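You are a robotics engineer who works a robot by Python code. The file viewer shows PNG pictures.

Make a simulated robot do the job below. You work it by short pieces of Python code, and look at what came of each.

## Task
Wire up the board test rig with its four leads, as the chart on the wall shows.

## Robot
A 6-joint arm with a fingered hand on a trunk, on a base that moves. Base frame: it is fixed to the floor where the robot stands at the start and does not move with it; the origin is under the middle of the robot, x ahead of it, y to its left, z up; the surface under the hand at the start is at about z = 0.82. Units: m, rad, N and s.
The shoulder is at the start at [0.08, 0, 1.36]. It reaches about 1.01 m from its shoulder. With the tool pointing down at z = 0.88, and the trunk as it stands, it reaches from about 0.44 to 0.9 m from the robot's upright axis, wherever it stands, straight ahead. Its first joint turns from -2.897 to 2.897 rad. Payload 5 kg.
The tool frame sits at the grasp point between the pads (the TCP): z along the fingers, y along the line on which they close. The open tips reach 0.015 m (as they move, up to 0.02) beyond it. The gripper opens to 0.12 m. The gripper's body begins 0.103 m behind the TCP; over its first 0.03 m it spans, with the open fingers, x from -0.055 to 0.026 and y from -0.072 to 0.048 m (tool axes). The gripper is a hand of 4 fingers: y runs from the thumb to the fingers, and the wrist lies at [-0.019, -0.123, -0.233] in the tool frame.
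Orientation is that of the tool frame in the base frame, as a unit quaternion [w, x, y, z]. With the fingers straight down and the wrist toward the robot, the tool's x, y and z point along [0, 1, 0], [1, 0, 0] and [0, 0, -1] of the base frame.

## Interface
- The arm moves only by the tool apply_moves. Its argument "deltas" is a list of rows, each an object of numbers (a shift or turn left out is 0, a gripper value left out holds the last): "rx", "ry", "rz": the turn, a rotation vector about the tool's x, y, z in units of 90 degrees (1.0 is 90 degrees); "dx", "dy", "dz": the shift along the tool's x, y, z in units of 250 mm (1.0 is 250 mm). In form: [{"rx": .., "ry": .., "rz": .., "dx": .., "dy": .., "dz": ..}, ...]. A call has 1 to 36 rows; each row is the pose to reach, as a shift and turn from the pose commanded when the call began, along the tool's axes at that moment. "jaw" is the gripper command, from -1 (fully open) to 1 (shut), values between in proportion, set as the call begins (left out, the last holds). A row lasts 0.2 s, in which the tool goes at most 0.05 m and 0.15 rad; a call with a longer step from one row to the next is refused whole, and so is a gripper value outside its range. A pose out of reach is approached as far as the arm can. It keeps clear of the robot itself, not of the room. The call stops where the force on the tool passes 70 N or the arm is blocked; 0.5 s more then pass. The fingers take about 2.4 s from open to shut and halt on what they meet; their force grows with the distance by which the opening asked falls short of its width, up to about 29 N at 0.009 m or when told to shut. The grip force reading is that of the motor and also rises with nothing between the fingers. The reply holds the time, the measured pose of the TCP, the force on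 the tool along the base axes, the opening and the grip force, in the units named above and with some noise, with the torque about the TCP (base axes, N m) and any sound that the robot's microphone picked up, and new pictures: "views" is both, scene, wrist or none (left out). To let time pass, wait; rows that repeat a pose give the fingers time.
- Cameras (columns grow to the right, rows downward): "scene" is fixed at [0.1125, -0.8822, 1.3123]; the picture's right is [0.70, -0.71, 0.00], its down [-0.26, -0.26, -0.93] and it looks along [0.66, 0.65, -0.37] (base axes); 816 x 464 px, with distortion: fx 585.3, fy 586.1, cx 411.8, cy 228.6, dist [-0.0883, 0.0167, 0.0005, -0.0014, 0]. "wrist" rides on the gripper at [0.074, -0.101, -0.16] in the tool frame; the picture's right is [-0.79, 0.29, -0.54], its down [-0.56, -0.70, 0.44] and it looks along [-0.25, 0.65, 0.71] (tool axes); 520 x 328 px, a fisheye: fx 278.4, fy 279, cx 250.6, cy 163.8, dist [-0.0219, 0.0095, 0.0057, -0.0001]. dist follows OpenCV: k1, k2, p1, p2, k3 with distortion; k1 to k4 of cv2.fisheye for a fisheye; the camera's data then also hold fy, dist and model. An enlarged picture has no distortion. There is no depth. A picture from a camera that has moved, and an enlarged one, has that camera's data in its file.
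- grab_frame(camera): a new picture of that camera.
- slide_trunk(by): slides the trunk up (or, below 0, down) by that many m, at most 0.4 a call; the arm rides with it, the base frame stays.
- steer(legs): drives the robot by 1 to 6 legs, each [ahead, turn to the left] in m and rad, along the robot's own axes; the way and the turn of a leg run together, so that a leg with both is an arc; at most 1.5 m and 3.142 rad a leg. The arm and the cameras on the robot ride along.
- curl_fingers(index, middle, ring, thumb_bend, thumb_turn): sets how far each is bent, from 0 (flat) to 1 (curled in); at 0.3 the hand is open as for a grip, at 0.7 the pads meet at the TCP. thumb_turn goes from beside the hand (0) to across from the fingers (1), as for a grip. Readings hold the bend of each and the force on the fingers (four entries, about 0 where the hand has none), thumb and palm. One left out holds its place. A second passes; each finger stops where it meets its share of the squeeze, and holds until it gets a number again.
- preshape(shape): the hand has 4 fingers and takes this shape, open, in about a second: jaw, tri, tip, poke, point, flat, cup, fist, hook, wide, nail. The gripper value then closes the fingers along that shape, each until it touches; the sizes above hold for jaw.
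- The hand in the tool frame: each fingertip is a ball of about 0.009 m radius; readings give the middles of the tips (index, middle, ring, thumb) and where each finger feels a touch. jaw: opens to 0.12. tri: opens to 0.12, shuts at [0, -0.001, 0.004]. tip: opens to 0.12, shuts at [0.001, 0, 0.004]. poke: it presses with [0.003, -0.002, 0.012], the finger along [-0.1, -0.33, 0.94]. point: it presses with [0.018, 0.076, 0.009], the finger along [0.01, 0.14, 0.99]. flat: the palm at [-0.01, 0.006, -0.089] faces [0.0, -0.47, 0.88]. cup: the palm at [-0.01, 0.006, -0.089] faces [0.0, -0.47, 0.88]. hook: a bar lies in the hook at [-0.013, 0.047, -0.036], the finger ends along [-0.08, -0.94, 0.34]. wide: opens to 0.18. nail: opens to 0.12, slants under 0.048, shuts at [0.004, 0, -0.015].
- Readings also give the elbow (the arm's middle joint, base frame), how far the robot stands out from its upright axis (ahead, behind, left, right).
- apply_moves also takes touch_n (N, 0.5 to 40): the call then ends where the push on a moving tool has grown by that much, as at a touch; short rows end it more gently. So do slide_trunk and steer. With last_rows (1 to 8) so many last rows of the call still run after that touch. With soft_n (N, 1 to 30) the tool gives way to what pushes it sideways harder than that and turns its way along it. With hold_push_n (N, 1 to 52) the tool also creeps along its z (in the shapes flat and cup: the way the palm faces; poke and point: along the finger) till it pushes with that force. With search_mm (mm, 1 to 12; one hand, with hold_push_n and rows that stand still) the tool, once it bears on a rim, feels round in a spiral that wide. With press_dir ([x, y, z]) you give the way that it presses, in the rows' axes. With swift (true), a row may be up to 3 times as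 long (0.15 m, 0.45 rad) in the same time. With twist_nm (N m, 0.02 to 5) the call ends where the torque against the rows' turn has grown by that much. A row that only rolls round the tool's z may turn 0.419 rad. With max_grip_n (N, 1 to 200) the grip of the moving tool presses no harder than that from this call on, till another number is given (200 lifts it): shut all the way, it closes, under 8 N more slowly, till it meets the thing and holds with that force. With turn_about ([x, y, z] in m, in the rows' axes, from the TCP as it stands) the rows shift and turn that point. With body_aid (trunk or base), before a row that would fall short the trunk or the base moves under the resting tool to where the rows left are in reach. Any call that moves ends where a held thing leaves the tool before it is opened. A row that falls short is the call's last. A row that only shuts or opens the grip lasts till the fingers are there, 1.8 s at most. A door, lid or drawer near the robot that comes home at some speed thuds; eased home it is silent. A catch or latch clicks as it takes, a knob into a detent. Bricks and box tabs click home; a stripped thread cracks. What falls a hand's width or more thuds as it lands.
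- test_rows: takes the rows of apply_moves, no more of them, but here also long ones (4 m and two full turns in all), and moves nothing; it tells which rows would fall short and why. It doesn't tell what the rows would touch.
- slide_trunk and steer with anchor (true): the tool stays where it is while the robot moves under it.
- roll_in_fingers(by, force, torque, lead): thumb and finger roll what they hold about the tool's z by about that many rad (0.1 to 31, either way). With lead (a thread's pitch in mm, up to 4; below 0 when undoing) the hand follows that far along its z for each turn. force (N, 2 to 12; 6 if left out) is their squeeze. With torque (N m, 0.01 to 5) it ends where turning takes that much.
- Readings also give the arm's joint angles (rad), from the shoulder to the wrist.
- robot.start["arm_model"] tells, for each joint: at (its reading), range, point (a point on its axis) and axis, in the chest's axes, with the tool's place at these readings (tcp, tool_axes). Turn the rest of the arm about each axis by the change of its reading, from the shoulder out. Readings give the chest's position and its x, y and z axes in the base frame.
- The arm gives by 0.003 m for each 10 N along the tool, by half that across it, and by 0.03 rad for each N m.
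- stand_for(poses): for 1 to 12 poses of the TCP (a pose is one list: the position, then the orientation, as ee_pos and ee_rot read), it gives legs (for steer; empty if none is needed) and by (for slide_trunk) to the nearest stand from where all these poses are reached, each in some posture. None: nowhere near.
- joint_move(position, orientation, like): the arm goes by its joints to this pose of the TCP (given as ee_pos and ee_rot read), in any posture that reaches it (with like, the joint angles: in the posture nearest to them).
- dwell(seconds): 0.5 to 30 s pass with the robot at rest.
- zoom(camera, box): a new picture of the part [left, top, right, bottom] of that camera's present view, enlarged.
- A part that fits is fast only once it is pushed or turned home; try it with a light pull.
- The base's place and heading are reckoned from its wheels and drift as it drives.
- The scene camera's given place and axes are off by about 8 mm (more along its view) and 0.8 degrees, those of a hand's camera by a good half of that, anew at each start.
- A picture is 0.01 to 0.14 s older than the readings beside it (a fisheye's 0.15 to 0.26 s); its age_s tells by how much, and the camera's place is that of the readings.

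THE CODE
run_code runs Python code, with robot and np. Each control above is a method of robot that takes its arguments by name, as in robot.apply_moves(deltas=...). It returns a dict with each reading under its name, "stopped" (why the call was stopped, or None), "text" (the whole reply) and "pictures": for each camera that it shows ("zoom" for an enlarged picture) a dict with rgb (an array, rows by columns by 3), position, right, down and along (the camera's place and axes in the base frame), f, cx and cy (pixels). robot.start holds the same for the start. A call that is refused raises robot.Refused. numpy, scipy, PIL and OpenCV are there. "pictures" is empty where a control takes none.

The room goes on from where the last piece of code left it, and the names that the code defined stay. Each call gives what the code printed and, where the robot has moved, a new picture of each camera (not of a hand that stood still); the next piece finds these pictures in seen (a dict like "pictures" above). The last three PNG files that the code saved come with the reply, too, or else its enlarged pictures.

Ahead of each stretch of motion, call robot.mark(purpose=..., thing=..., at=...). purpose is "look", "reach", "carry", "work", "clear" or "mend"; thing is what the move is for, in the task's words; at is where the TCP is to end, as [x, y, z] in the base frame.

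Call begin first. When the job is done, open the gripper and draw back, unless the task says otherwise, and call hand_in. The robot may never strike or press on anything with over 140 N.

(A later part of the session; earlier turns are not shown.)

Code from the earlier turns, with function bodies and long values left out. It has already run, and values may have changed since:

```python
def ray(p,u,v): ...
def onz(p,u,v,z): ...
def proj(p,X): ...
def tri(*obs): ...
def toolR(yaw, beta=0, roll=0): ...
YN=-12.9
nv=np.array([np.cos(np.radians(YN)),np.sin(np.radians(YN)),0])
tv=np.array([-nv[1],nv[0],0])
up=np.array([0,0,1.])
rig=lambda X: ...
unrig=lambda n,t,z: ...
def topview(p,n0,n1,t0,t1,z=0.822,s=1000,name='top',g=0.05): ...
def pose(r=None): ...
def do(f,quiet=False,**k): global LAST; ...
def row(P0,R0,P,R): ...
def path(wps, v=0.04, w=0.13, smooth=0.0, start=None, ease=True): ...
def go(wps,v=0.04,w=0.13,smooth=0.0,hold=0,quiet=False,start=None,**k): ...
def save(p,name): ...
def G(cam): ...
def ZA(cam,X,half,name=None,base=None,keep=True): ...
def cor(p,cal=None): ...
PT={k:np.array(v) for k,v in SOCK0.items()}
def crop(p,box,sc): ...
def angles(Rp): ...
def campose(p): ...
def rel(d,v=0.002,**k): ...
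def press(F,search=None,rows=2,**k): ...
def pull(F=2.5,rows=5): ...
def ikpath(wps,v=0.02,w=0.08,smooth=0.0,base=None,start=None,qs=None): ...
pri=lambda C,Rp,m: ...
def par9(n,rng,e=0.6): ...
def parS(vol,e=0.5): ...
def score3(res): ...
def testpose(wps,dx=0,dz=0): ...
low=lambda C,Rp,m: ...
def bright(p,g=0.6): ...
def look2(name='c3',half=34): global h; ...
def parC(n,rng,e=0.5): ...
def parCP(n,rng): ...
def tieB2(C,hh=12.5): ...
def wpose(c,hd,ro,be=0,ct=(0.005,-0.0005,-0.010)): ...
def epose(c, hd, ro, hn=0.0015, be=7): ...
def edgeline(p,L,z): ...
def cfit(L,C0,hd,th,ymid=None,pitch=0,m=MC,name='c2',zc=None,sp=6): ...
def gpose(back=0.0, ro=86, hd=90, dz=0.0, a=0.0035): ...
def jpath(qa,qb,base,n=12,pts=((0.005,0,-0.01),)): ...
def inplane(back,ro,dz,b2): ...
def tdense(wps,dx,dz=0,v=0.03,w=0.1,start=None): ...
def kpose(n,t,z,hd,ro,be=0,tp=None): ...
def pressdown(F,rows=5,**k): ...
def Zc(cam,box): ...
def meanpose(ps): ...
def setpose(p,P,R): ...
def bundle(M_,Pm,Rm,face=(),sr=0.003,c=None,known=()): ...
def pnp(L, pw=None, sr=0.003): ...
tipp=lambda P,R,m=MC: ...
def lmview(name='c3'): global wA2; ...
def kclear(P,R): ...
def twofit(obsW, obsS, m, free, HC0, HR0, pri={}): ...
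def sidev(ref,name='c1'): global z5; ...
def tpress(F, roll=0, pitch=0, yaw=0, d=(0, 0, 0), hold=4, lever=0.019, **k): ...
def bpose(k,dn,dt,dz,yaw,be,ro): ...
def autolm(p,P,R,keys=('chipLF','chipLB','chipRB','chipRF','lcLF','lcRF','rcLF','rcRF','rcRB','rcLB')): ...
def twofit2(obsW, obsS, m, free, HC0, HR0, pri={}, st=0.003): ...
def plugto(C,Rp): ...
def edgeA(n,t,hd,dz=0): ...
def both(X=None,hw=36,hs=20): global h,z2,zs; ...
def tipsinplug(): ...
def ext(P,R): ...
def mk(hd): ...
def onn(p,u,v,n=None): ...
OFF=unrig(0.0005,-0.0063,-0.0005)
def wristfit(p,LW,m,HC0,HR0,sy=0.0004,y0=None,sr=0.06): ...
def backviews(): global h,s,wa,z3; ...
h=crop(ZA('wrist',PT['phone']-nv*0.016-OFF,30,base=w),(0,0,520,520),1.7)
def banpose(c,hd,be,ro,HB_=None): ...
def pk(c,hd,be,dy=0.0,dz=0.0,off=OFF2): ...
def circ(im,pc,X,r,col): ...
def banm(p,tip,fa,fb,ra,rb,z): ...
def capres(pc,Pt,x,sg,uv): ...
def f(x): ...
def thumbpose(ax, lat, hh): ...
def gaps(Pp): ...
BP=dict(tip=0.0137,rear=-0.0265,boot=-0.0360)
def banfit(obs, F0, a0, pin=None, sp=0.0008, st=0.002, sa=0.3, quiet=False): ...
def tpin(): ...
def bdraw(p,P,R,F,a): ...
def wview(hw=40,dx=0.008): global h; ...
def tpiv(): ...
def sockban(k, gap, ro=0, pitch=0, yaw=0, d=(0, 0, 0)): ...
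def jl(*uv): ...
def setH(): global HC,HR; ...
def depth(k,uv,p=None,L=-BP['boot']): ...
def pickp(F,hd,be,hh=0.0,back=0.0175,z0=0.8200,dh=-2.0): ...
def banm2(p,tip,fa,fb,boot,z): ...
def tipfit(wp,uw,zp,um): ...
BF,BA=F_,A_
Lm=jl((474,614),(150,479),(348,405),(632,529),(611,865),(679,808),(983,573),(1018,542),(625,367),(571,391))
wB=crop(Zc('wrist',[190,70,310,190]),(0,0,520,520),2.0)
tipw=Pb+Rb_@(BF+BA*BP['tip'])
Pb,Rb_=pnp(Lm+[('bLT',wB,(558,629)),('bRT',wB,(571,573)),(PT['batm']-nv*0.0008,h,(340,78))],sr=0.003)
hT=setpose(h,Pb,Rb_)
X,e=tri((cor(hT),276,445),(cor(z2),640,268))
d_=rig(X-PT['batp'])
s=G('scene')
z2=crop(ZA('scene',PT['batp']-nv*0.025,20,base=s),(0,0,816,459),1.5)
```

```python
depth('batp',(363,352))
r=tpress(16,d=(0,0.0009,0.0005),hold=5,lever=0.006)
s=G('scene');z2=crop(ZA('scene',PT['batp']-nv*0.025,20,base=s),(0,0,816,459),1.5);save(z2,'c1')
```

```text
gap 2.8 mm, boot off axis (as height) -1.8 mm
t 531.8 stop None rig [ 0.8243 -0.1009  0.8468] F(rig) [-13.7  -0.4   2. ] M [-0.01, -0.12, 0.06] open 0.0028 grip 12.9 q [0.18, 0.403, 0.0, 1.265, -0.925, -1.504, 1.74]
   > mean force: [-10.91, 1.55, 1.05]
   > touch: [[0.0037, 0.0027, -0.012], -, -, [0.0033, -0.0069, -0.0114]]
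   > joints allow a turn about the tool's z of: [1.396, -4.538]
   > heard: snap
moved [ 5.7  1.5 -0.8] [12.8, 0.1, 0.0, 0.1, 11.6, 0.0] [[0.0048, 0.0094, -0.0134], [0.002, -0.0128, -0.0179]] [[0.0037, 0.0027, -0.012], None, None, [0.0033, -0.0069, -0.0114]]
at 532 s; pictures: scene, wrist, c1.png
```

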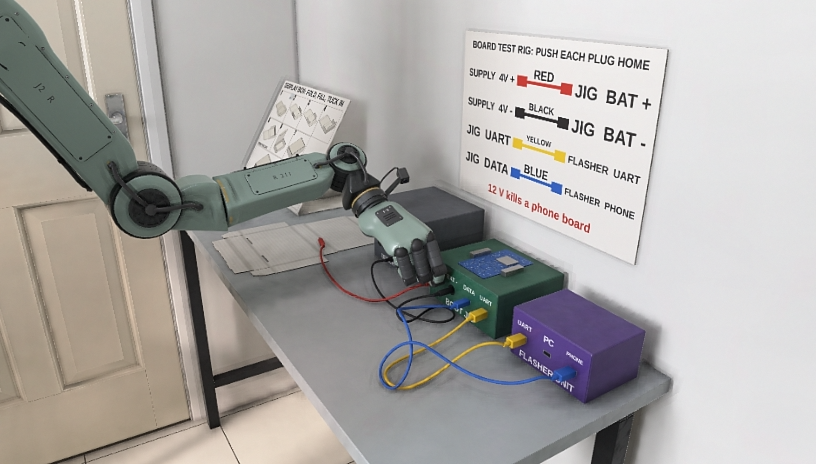

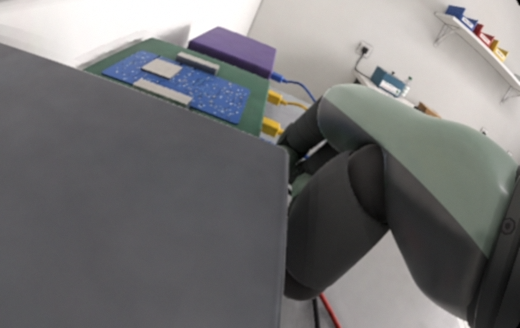

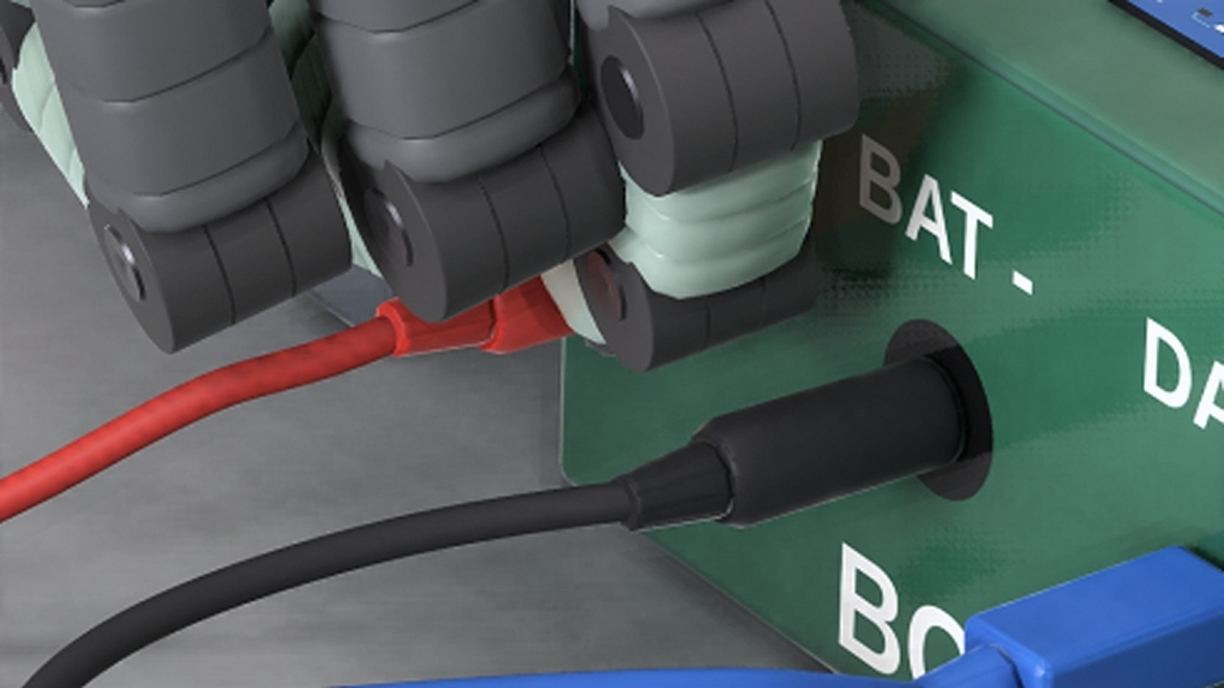

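```python
depth('batp',(393,328))
r=pull(2.5,rows=8)
s=G('scene');z2=crop(ZA('scene',PT['batp']-nv*0.025,20,base=s),(0,0,816,459),1.0);save(z2,'c2')
zK=crop(ZA('scene',unrig(0.765,0.225,0.827),18,base=s),(0,0,816,459),1.5);save(zK,'c1')
topview(cor(s),0.52,0.88,-0.30,0.42,z=0.824,s=1500,name='top')
```

```text
gap -0.7 mm, boot off axis (as height) -0.1 mm
t 533.5 stop None rig [ 0.8208 -0.1003  0.8491] F(rig) [ 2.9 -0.1  0.9] M [0.04, 0.06, 0.01] open 0.0024 grip 13.0 q [0.178, 0.387, 0.0, 1.293, -0.923, -1.508, 1.731]
   > mean force: [1.01, -1.3, 1.0]
   > touch: [[0.0045, 0.0029, -0.0124], -, -, [0.0058, -0.0071, -0.0107]]
   > joints allow a turn about the tool's z of: [1.396, -4.363]
moved [-3.5  0.6  2.3] [[0.0056, 0.0091, -0.014], [0.0045, -0.0141, -0.0172]]
at 534 s; pictures: scene, wrist, c2.png, c1.png, top.png
```

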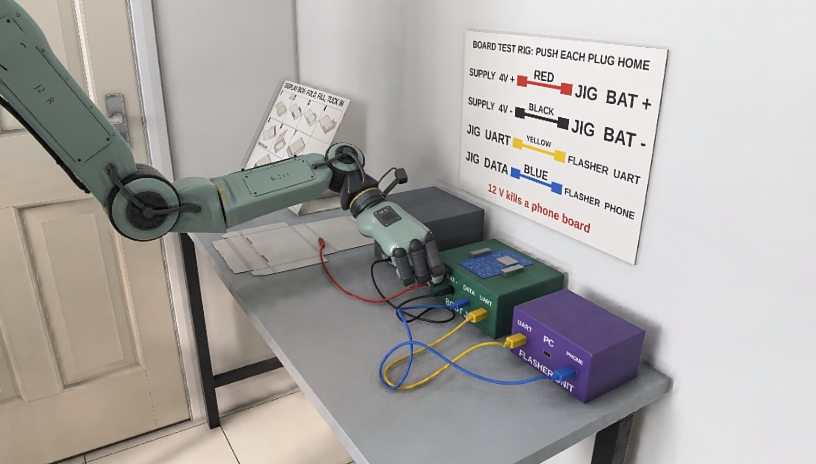

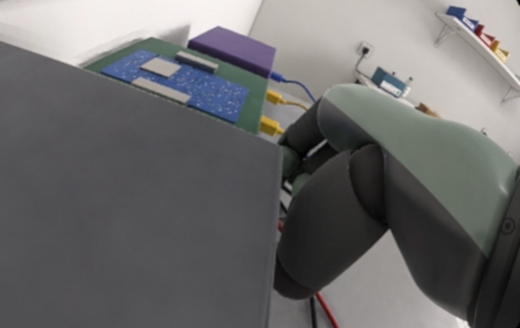

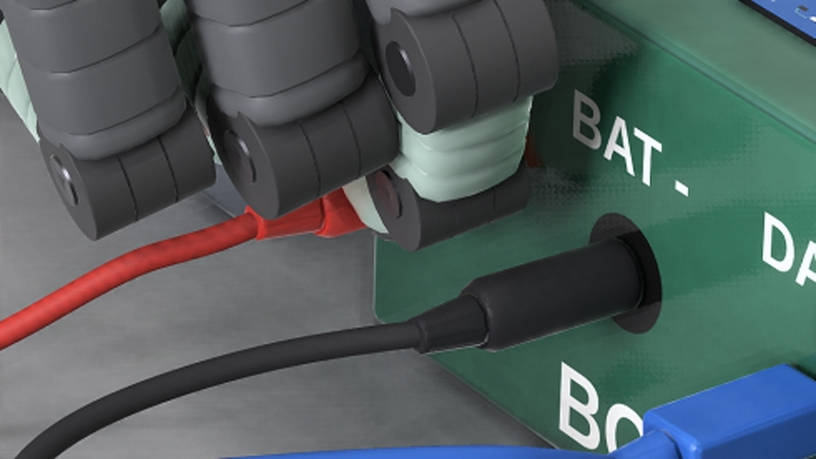

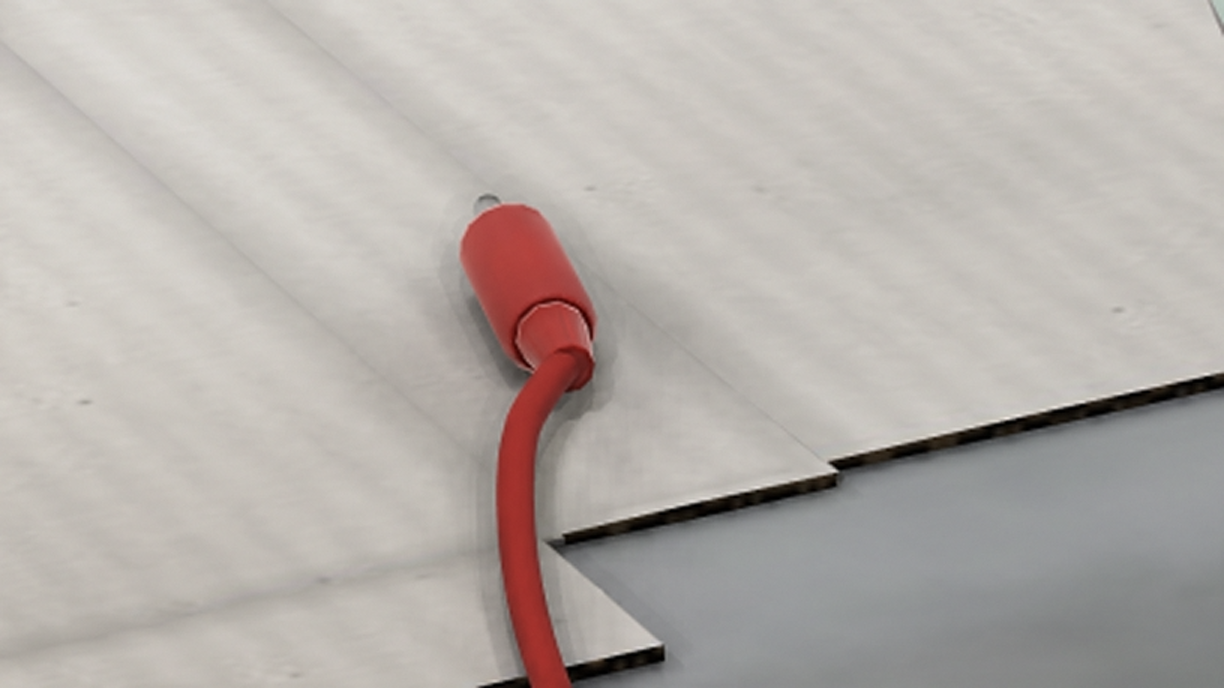

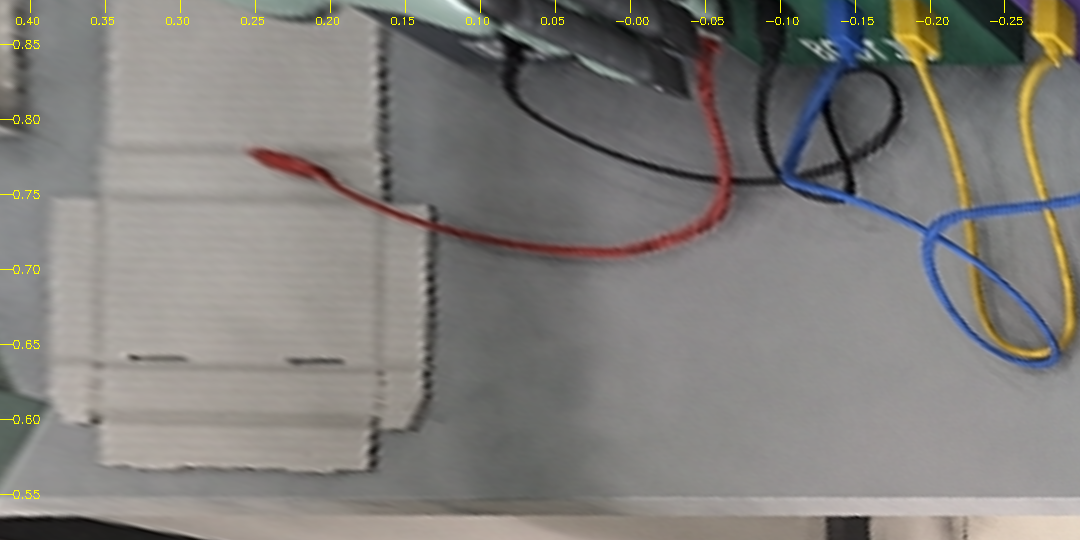

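```python
T_=onz(cor(zK),486,203,0.827);B_=onz(cor(zK),571,368,0.827);a1=(T_-B_)/np.linalg.norm(T_-B_);hd1=np.degrees(np.arctan2(a1@tv,a1@nv))
F1=(T_+B_)/2+a1*(0.01115);print(rig(F1),hd1,np.linalg.norm(T_-B_))
OFFR=unrig(0.0015,-0.0083,0)
hov=pickp(F1-OFFR,hd1,12,0.020,z0=0.8218)
P,R=pose()
W=[(P+unrig(-0.004,0,0.018),R),(P+unrig(-0.04,0.025,0.045),toolR(YN+3,14,-9)),(unrig(0.750,0.08,0.895),toolR(YN+32,12,0)),(hov[0]+unrig(-0.006,-0.02,0.022),toolR(YN+hd1-9,12,0)),hov]
ikpath(W,v=0.03,w=0.11,smooth=0.7)
pl=path(W,0.03,0.11,0.7,None);t_=robot.test_rows(deltas=[row(P,R,p_,R_) for p_,R_ in pl])['text'][:60];print(t_)
if 'every' in t_:
    r=press(4,rows=4)
    robot.mark(purpose='clear',thing='red plug in JIG BAT+',at=[float(x) for x in W[1][0]])
    r=do(robot.apply_moves,deltas=[{}]*3,jaw=0.72);print(r['finger forces'],r['fingertips'][::3])
    P,R=pose();W[0]=(P+unrig(-0.003,0,0.018),R)
    r=go(W[:1],v=0.009,touch_n=4)
    if not r['stopped']:
        robot.mark(purpose='reach',thing='red lead, second plug',at=[float(x) for x in pickp(F1-OFFR,hd1,12,z0=0.8218)[0]])
        r=go(W[1:],v=0.03,w=0.11,smooth=0.7,hold=1);cur=hov
        both(F1-OFFR+up*0.004-a1*0.008,46,24)
        z4=crop(ZA('scene',PT['batp']-nv*0.02,16),(0,0,816,459),1.3);save(z4,'c2')
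```

```text
[0.7714 0.2316 0.827 ] 76.46293581557666 0.0494595497653601
rows 16 maxerr 0.0000 qmin [-0.1   0.13  0.    1.35 -0.92 -1.63  0.67] qmax [ 0.18  0.38  0.    1.9  -0.21 -1.24  1.69] maxstep 0.15 elbow low z,n [0.992 0.306]
every row is in reach
fingertips at the last pose, as now be
t 534.8 stop None rig [ 0.8225 -0.1013  0.8479] F(rig) [-4.   0.2  1.5] M [0.02, -0.04, 0.01] open 0.0027 grip 13.0 q [0.178, 0.394, 0.0, 1.279, -0.925, -1.506, 1.737]
   > mean force: [-2.83, 0.57, 1.07]
   > touch: [[0.004, 0.0028, -0.0114], -, -, [0.0049, -0.0067, -0.0106]]
   > joints allow a turn about the tool's z of: [1.396, -4.363]
moved [ 1.7 -1.1 -1.2] [12.0, 0.0, 0.1, 0.1, 10.9, 0.0] [[0.0056, 0.0091, -0.014], [0.004, -0.0136, -0.0179]]
t 537.0 stop None rig [ 0.8229 -0.1012  0.8476] F(rig) [ 0.4  1.  -0.4] M [0.02, 0.01, 0.03] open 0.0177 grip 0.1 q [0.178, 0.394, 0.0, 1.279, -0.925, -1.506, 1.735]
   > mean force: [-0.73, -0.1, 0.42]
   > joints allow a turn about the tool's z of: [1.396, -4.363]
[0.0, 0.0, 0.1, 0.0, 0.0, 0.1] [[0.0037, 0.0173, -0.0137], [0.0021, -0.0178, -0.017]]
t 538.4 stop None rig [ 0.8211 -0.1004  0.8641] F(rig) [-0.3 -1.   0.3] M [-0.01, -0.01, 0.02] open 0.0178 grip 0.1 q [0.178, 0.393, 0.0, 1.333, -0.923, -1.539, 1.695]
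   > joints allow a turn about the tool's z of: [1.396, -4.363]
t 542.1 stop None rig [0.7631 0.2204 0.8372] F(rig) [ 0.3  0.2 -0.4] M [-0.01, -0.02, -0.01] open 0.0178 grip 0.0 q [-0.098, 0.145, 0.0, 1.737, -0.213, -1.246, 0.667]
   > joints allow a turn about the tool's z of: [1.571, -3.316]
[[0.0044, 0.0185, -0.015], [0.0021, -0.0178, -0.017]] [0.0, 0.1, 0.1, 0.0, 0.1, 0.0] None
at 542 s; pictures: scene, wrist, c3.png, c1.png, c2.png
```

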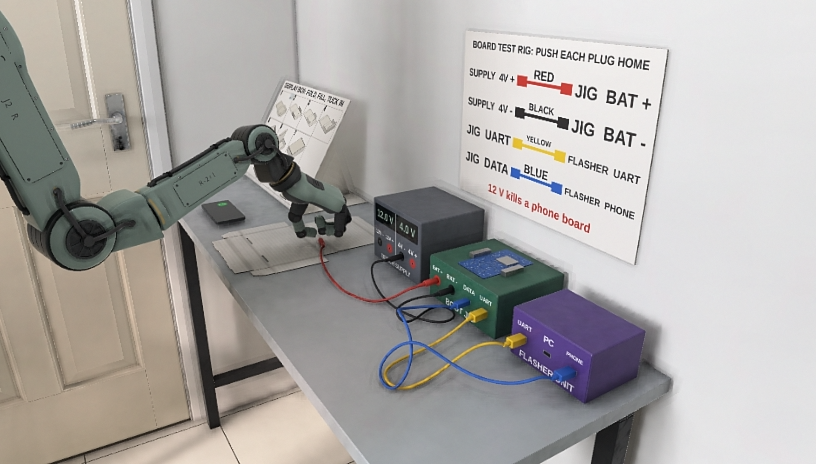

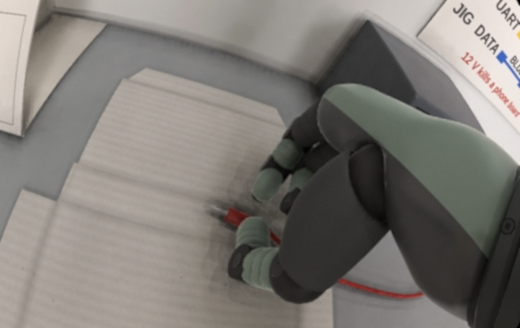

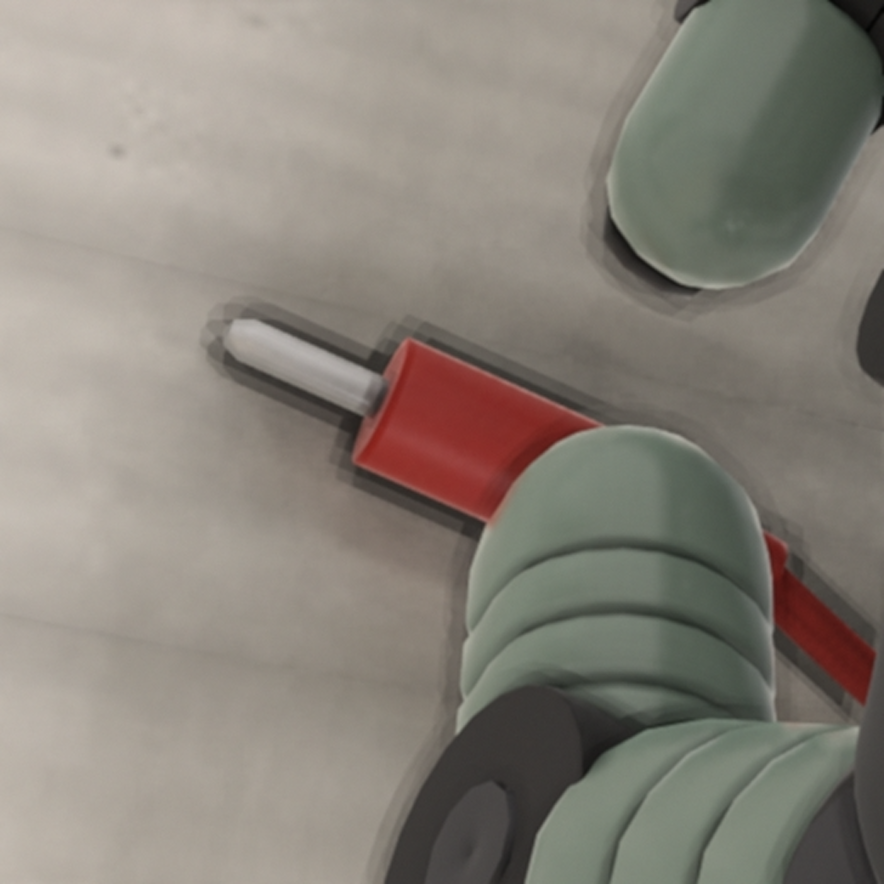

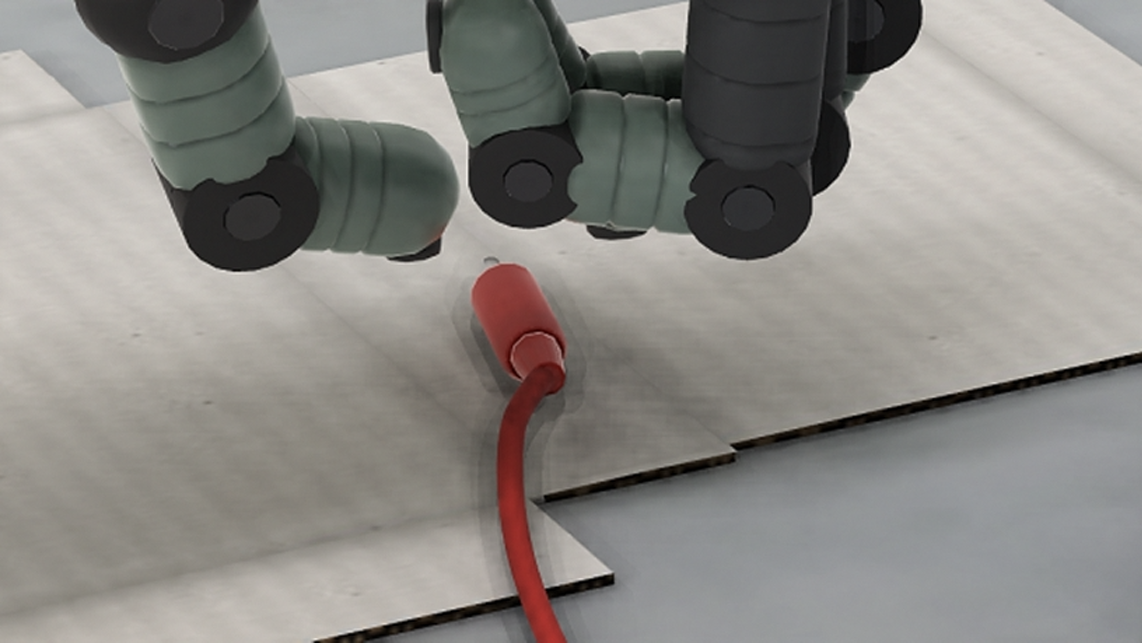

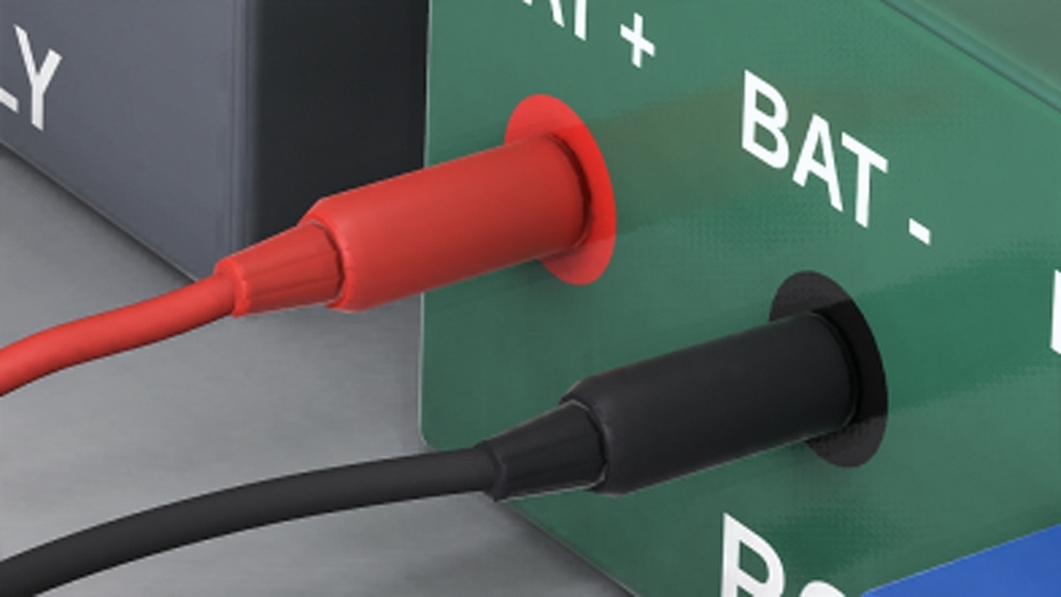

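```python
depth('batp',(230,288),z4);depth('batm',(490,471),z4)
Fw,hw_=banm2(h,(226,335),(408,339),(353,460),(776,574),0.827)
Pw,Rw=campose(h);Pm=(Pw+pose()[0])/2;print(rig(Pw),rig(pose()[0]))
hd2_=(hw_+hd1)/2
t1=pickp(Fw,hd2_,12,0.0006,z0=0.8218,back=0.018);print(rig(t1[0]))
r=go([t1],v=0.006,touch_n=2.5,start=(Pw,Rw))
r=pressdown(3,rows=4)
both(Fw-a1*0.012,46,24)
```

```text
gap 0.1 mm, boot off axis (as height) -0.7 mm
gap 0.3 mm, boot off axis (as height) -0.3 mm
tip [0.7721 0.2499 0.827 ] front [0.7695 0.2364 0.827 ] hd 77.3 len 0.0503
[0.7638 0.2218 0.8375] [0.7631 0.2204 0.8372]
[0.7657 0.2181 0.8172]
t 543.6 stop None rig [0.7668 0.2168 0.817 ] F(rig) [ 0.3 -0.2  0.2] M [0.0, 0.04, 0.03] open 0.0178 grip 0.0 q [-0.079, 0.136, 0.0, 1.684, -0.195, -1.175, 0.654]
   > joints allow a turn about the tool's z of: [2.443, -3.316]
t 544.9 stop None rig [0.7669 0.2168 0.8166] F(rig) [-0.8  0.   3.4] M [0.02, 0.01, -0.01] open 0.0178 grip 0.1 q [-0.079, 0.136, 0.0, 1.681, -0.195, -1.171, 0.656]
   > mean force: [-0.08, 0.16, 2.45]
   > touch: [[0.0019, 0.0163, -0.0062], -, -, [-0.002, -0.0124, -0.0068]]
   > joints allow a turn about the tool's z of: [2.443, -3.142]
moved [ 0.1  0.  -0.4]
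[[0.0044, 0.0185, -0.015], [0.0021, -0.0178, -0.017]] [0.5, 0.1, 0.0, 0.1, 3.2, 0.0] [[0.0019, 0.0163, -0.0062], None, None, [-0.002, -0.0124, -0.0068]]
at 545 s; pictures: scene, wrist, c3.png, c1.png
```

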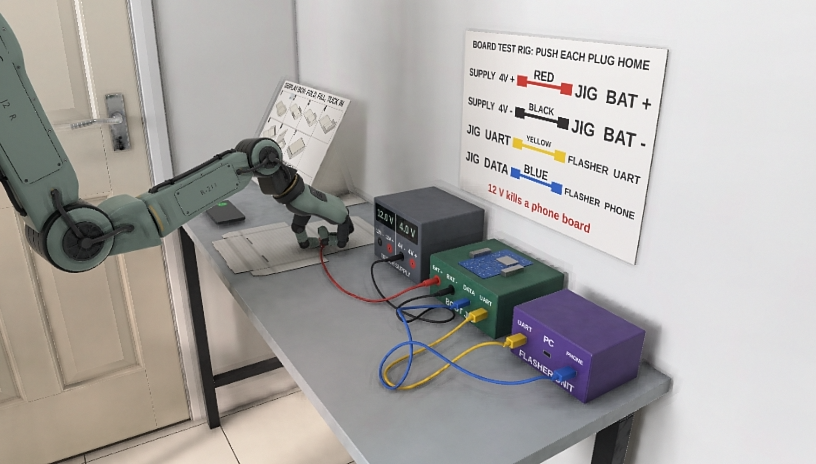

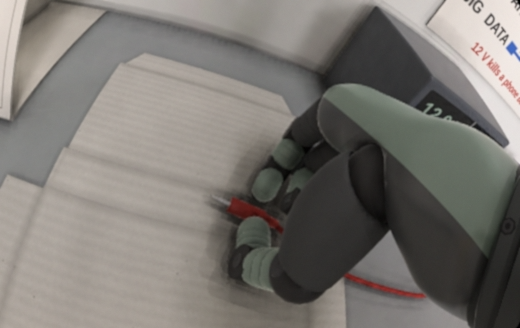

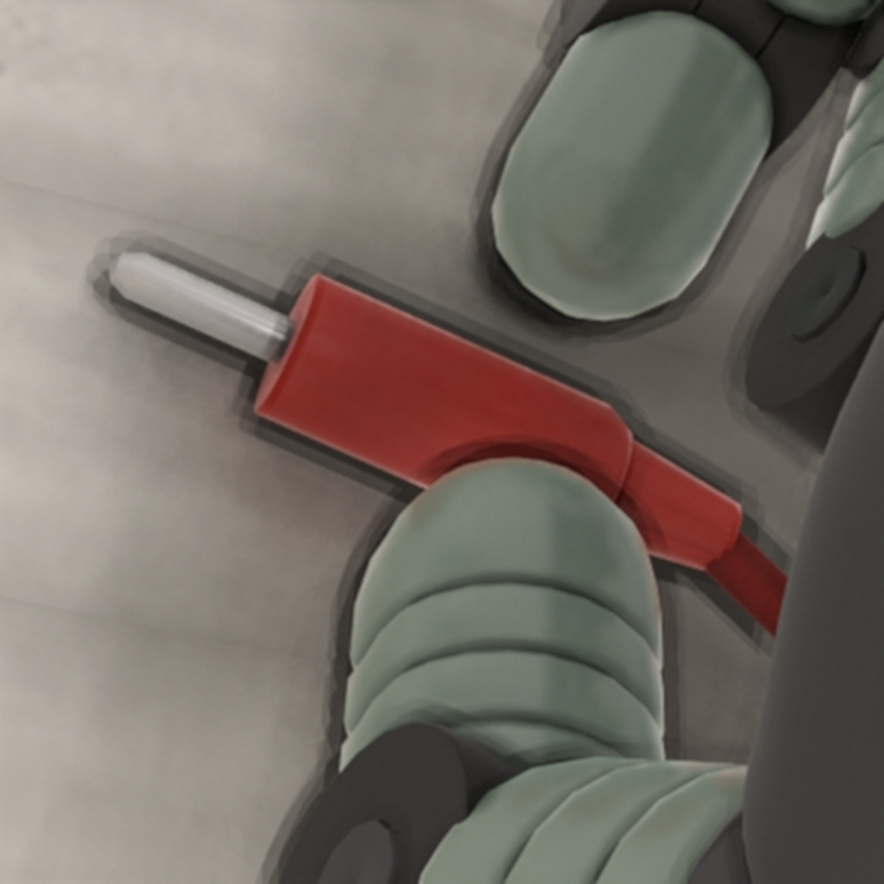

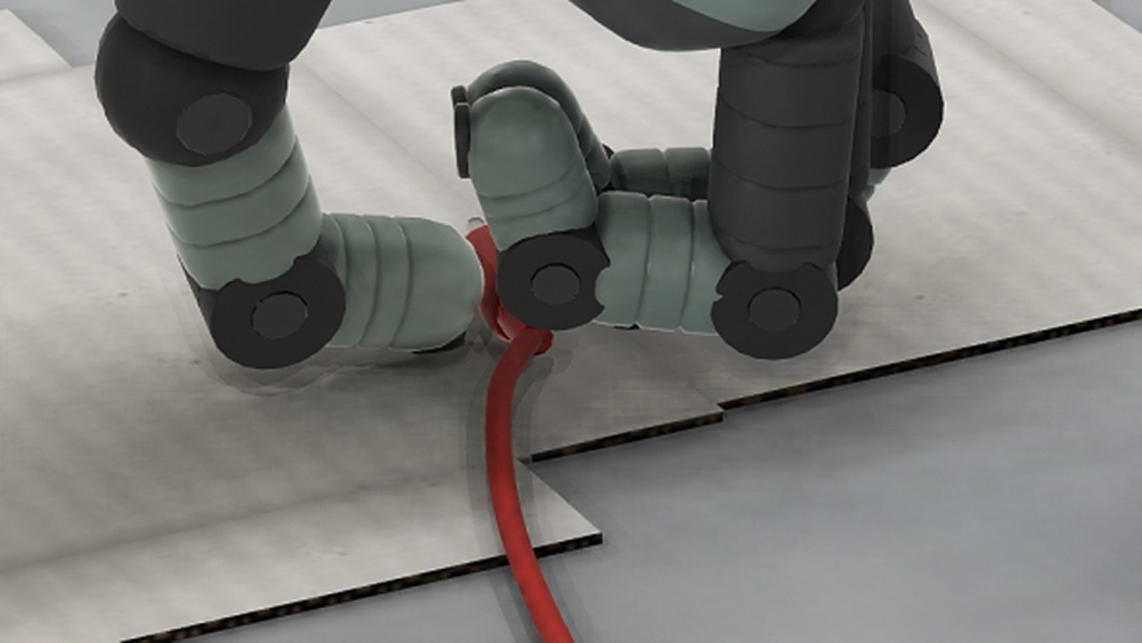

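```python
P,R=pose()
r=do(robot.apply_moves,deltas=[{}]*6,jaw=1.0,max_grip_n=5,hold_push_n=3,press_dir=[float(x) for x in -R.T@up])
print(r['fingertips'][::3],r['finger forces'])
if r['grip_force']>3:
    robot.mark(purpose='carry',thing='red lead, second plug to SUPPLY 4V+',at=[float(x) for x in PT['s4p']-nv*0.02])
    r=rel(up*0.018,v=0.004,hold=1)
    if r.get('touch') and r['touch'][0] and r['touch'][3]:
        both(None,40,16);wview()
else: both(None,40,16)
```

```text
t 546.6 stop None rig [0.7668 0.2169 0.8152] F(rig) [0.2 0.1 3.4] M [0.01, 0.03, 0.01] open 0.006 grip 5.0 q [-0.079, 0.136, 0.0, 1.679, -0.197, -1.169, 0.656]
   > mean force: [-0.01, 0.02, 2.96]
   > touch: [[0.0031, 0.0048, -0.0126], -, -, [0.0017, -0.0058, -0.0131]]
   > joints allow a turn about the tool's z of: [2.443, -3.142]
[[0.0053, 0.0105, -0.0151], [0.0038, -0.0145, -0.018]] [4.8, 0.0, 0.0, 0.0, 4.5, 0.1]
t 548.3 stop None rig [0.7666 0.218  0.8317] F(rig) [-0.1  0.2  0.1] M [-0.02, 0.03, -0.01] open 0.0056 grip 5.3 q [-0.08, 0.141, 0.0, 1.723, -0.194, -1.218, 0.648]
   > touch: [[0.0039, 0.0032, -0.0142], -, -, [0.0025, -0.0062, -0.0153]]
   > joints allow a turn about the tool's z of: [1.745, -3.316]
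[[0.0053, 0.0105, -0.0151], [0.0028, -0.0141, -0.0173]] [3.1, 0.0, 0.0, 0.0, 3.1, 0.1] [[0.0039, 0.0032, -0.0142], None, None, [0.0025, -0.0062, -0.0153]]
at 548 s; pictures: scene, wrist, c1.png, c3.png
```

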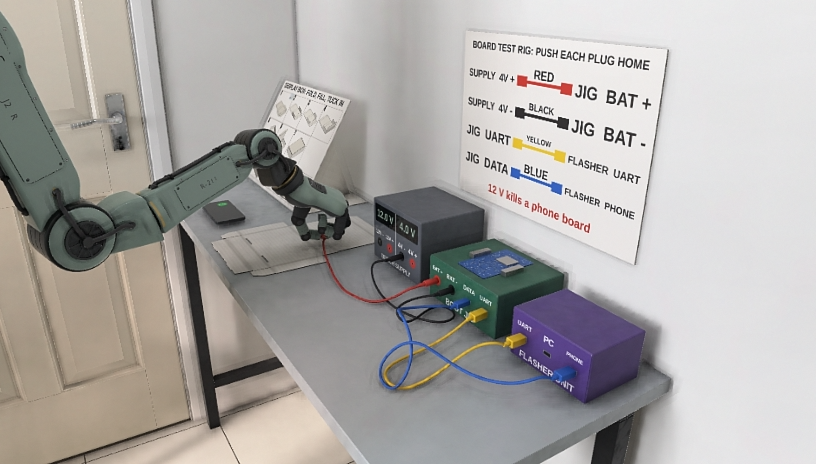

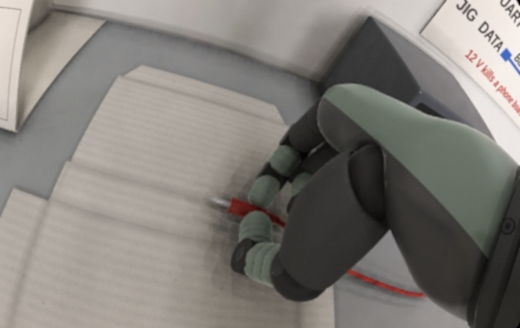

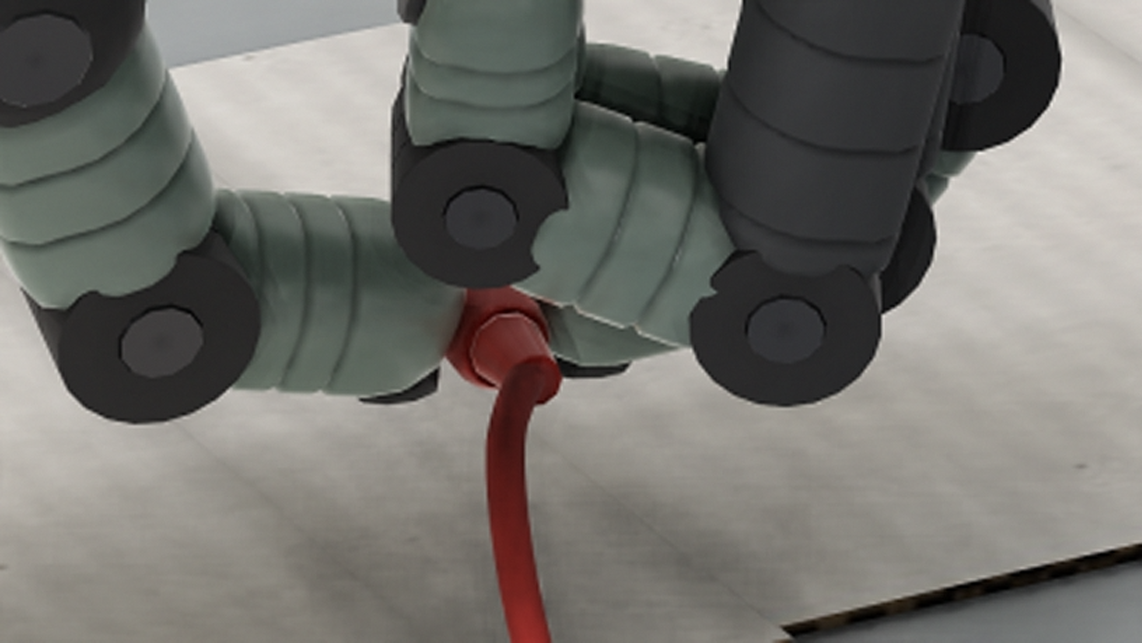

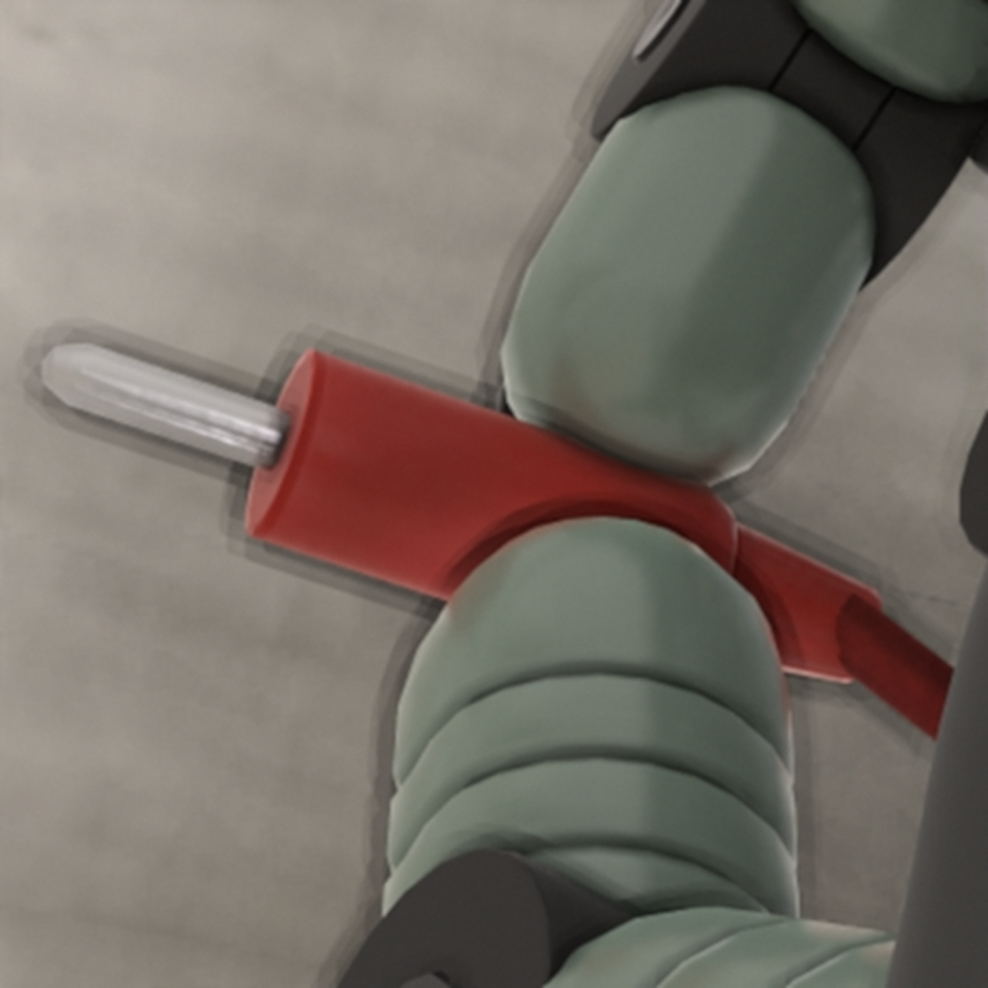

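```python
Pw,Rw=campose(h);print(tpiv())
LW=[('tip',(43,368),0.0002),('rim',(313,351),0.0002),('rim',(249,533),0.0002),('side',(503,412),0.0002),('side',(445,601),0.0002),('boot',(868,640),0.0005)]
LS=[('boot',(535,379),0.0003),('rear',(507,348),0.0003)]
BF,BA,sh=banfit([(h,Pw,Rw,0,LW),(z2,Pw+unrig(0.0015,-0.006,0),Rw,1,LS)],BF,BA,pin=tpiv(),sp=0.0006,st=0.002)
Ps=Pw+unrig(0.0015,-0.006,0)+sh
def atx(uv,x):
    o,d=ray(cor(z2),*uv);o=Rw.T@(o-Ps);d=Rw.T@d;return o+d*(x-o[0])/d[0]
KN={}
for k,uv,xc,hw in (('thIP',(162,341),0.000,0.012),('thMCP',(43,58),-0.003,0.014),('iPIP',(975,67),0.008,0.0105),('rPIP',(786,328),-0.036,0.0105),('rDIP',(481,215),-0.035,0.0095)):
    X=atx(uv,xc-hw);KN[k]=(np.array([xc,X[1],X[2]]),hw);print(k,(X*1000).round(1),'px/mm',cor(z2)['f']/np.linalg.norm(Ps+Rw@X-cor(z2)['position'])/1000)
print('mid PIP right edge',atx((936,243),-0.024)*1000)
zs2=crop(ZA('scene',Ps+Rw@[0,0.01,-0.04],28),(0,0,816,459),1.5);save(zs2,'c1')
```

```text
[ 0.0027 -0.0015 -0.014 ]
front(tool) [21.7 -5.1 -9.2] left 8.6 up -12.9 sd [0.29 0.52 0.82] [1.1 1.9] shift [ 0.4 -0.8 -1.5] res [ 0.3 -0.6 -0.5 -0.1  0.3  0.7  0.7  0.8  0.1 -0.6  0.2 -0.1 -0.2 -0.   0.1 -0.7 -1.   0.1 -0.4 -0.7  0.4  0.2]
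thIP [-12.  -37.8 -26. ] px/mm 9.616767079028527
thMCP [-17.  -49.5 -65.1] px/mm 9.835399844856031
iPIP [ -2.5  48.4 -43.3] px/mm 9.531510546260348
rPIP [-46.5  19.8 -43.4] px/mm 9.860273906281131
rDIP [-44.5 -10.5 -59.5] px/mm 9.960558103378675
mid PIP right edge [-24.      39.8806 -36.3963]
at 548 s; pictures: c1.png
```

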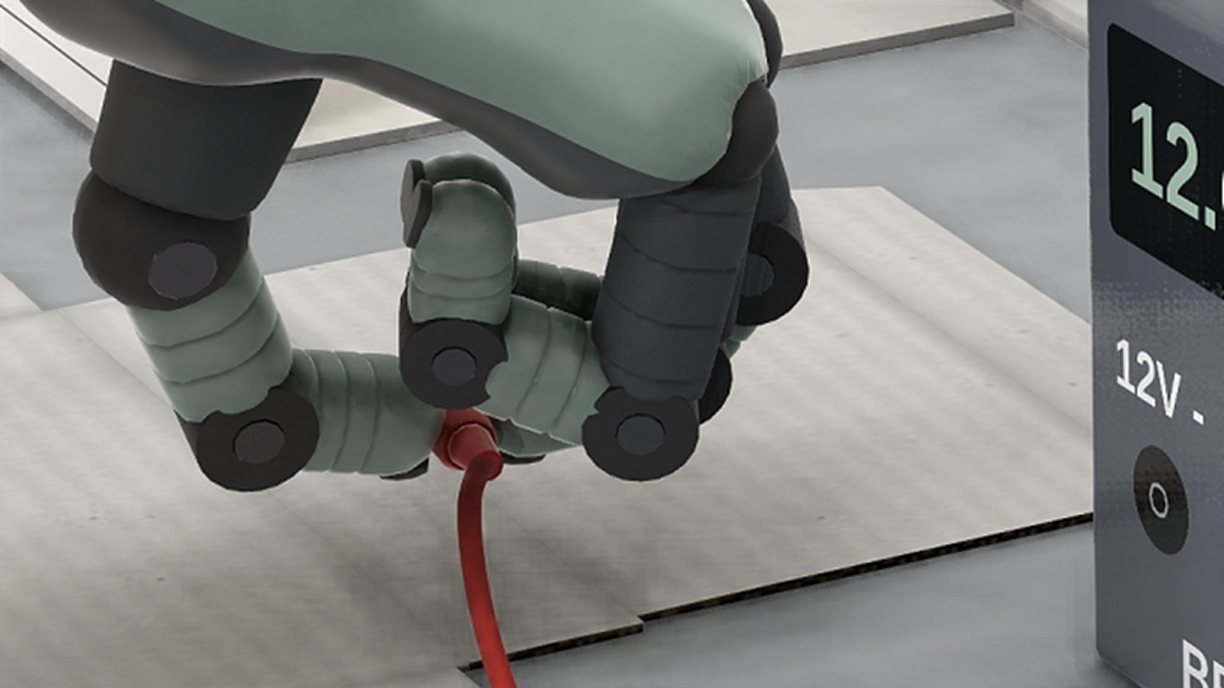

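```python
hv=sockban('s4p',0.034,-8,8,-1,(0,0,0.007));hv=(hv[0]-OFF,hv[1]);print(rig(hv[0]),angles(hv[1]))
W=[(unrig(0.761,0.205,0.860),toolR(YN+62,12,0)),(unrig(0.748,0.105,0.878),toolR(YN+16,16,3)),(unrig(0.760,0.015,0.872),toolR(YN-8,19,6)),hv]
ikpath(W,v=0.018,w=0.09,smooth=0.9)
P,R=pose();pl=path(W,0.018,0.09,0.9,None);t_=robot.test_rows(deltas=[row(P,R,p_,R_) for p_,R_ in pl])['text'][:100];print(t_)
if 'every' in t_:
    r=go(W,v=0.018,w=0.09,smooth=0.9,hold=1,max_grip_n=12);cur=W[-1]
    print(r['fingertips'][::3],r['finger forces'],r.get('touch'))
    if r.get('touch'): wview();hC=h
    s=G('scene');z2=crop(ZA('scene',PT['s4p']-nv*0.045,26,base=s),(0,0,816,459),1.5);save(z2,'c1')
    wB=crop(Zc('wrist',[110,90,280,260]),(0,0,520,520),2.2);save(wB,'c2')
```

```text
[ 0.7739 -0.0183  0.8463] yaw(rig) -11.7 pitch 19.4 left side up -9.0
rows 21 maxerr 0.0000 qmin [-0.13  0.14  0.    1.64 -0.63 -1.78  0.69] qmax [ 0.16  0.25  0.    1.82 -0.22 -1.25  1.81] maxstep 0.09 elbow low z,n [0.993 0.31 ]
every row is in reach
fingertips at the last pose, as now bent (base frame): [[0.746, -0.203, 0.861]
t 552.9 stop None rig [ 0.7737 -0.0199  0.8456] F(rig) [-0.4  0.2 -0.1] M [0.03, 0.04, -0.02] open 0.0033 grip 12.4 q [0.161, 0.25, 0.0, 1.637, -0.562, -1.677, 1.805]
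   > touch: [[0.0039, 0.0033, -0.0138], -, -, [0.0043, -0.0065, -0.0128]]
   > joints allow a turn about the tool's z of: [0.698, -4.189]
[[0.0053, 0.0105, -0.0151], [0.003, -0.0132, -0.0171]] [9.7, 0.0, 0.0, 0.0, 9.4, 0.1] [[0.0039, 0.0033, -0.0138], None, None, [0.0043, -0.0065, -0.0128]]
at 553 s; pictures: scene, wrist, c3.png, c1.png, c2.png
```

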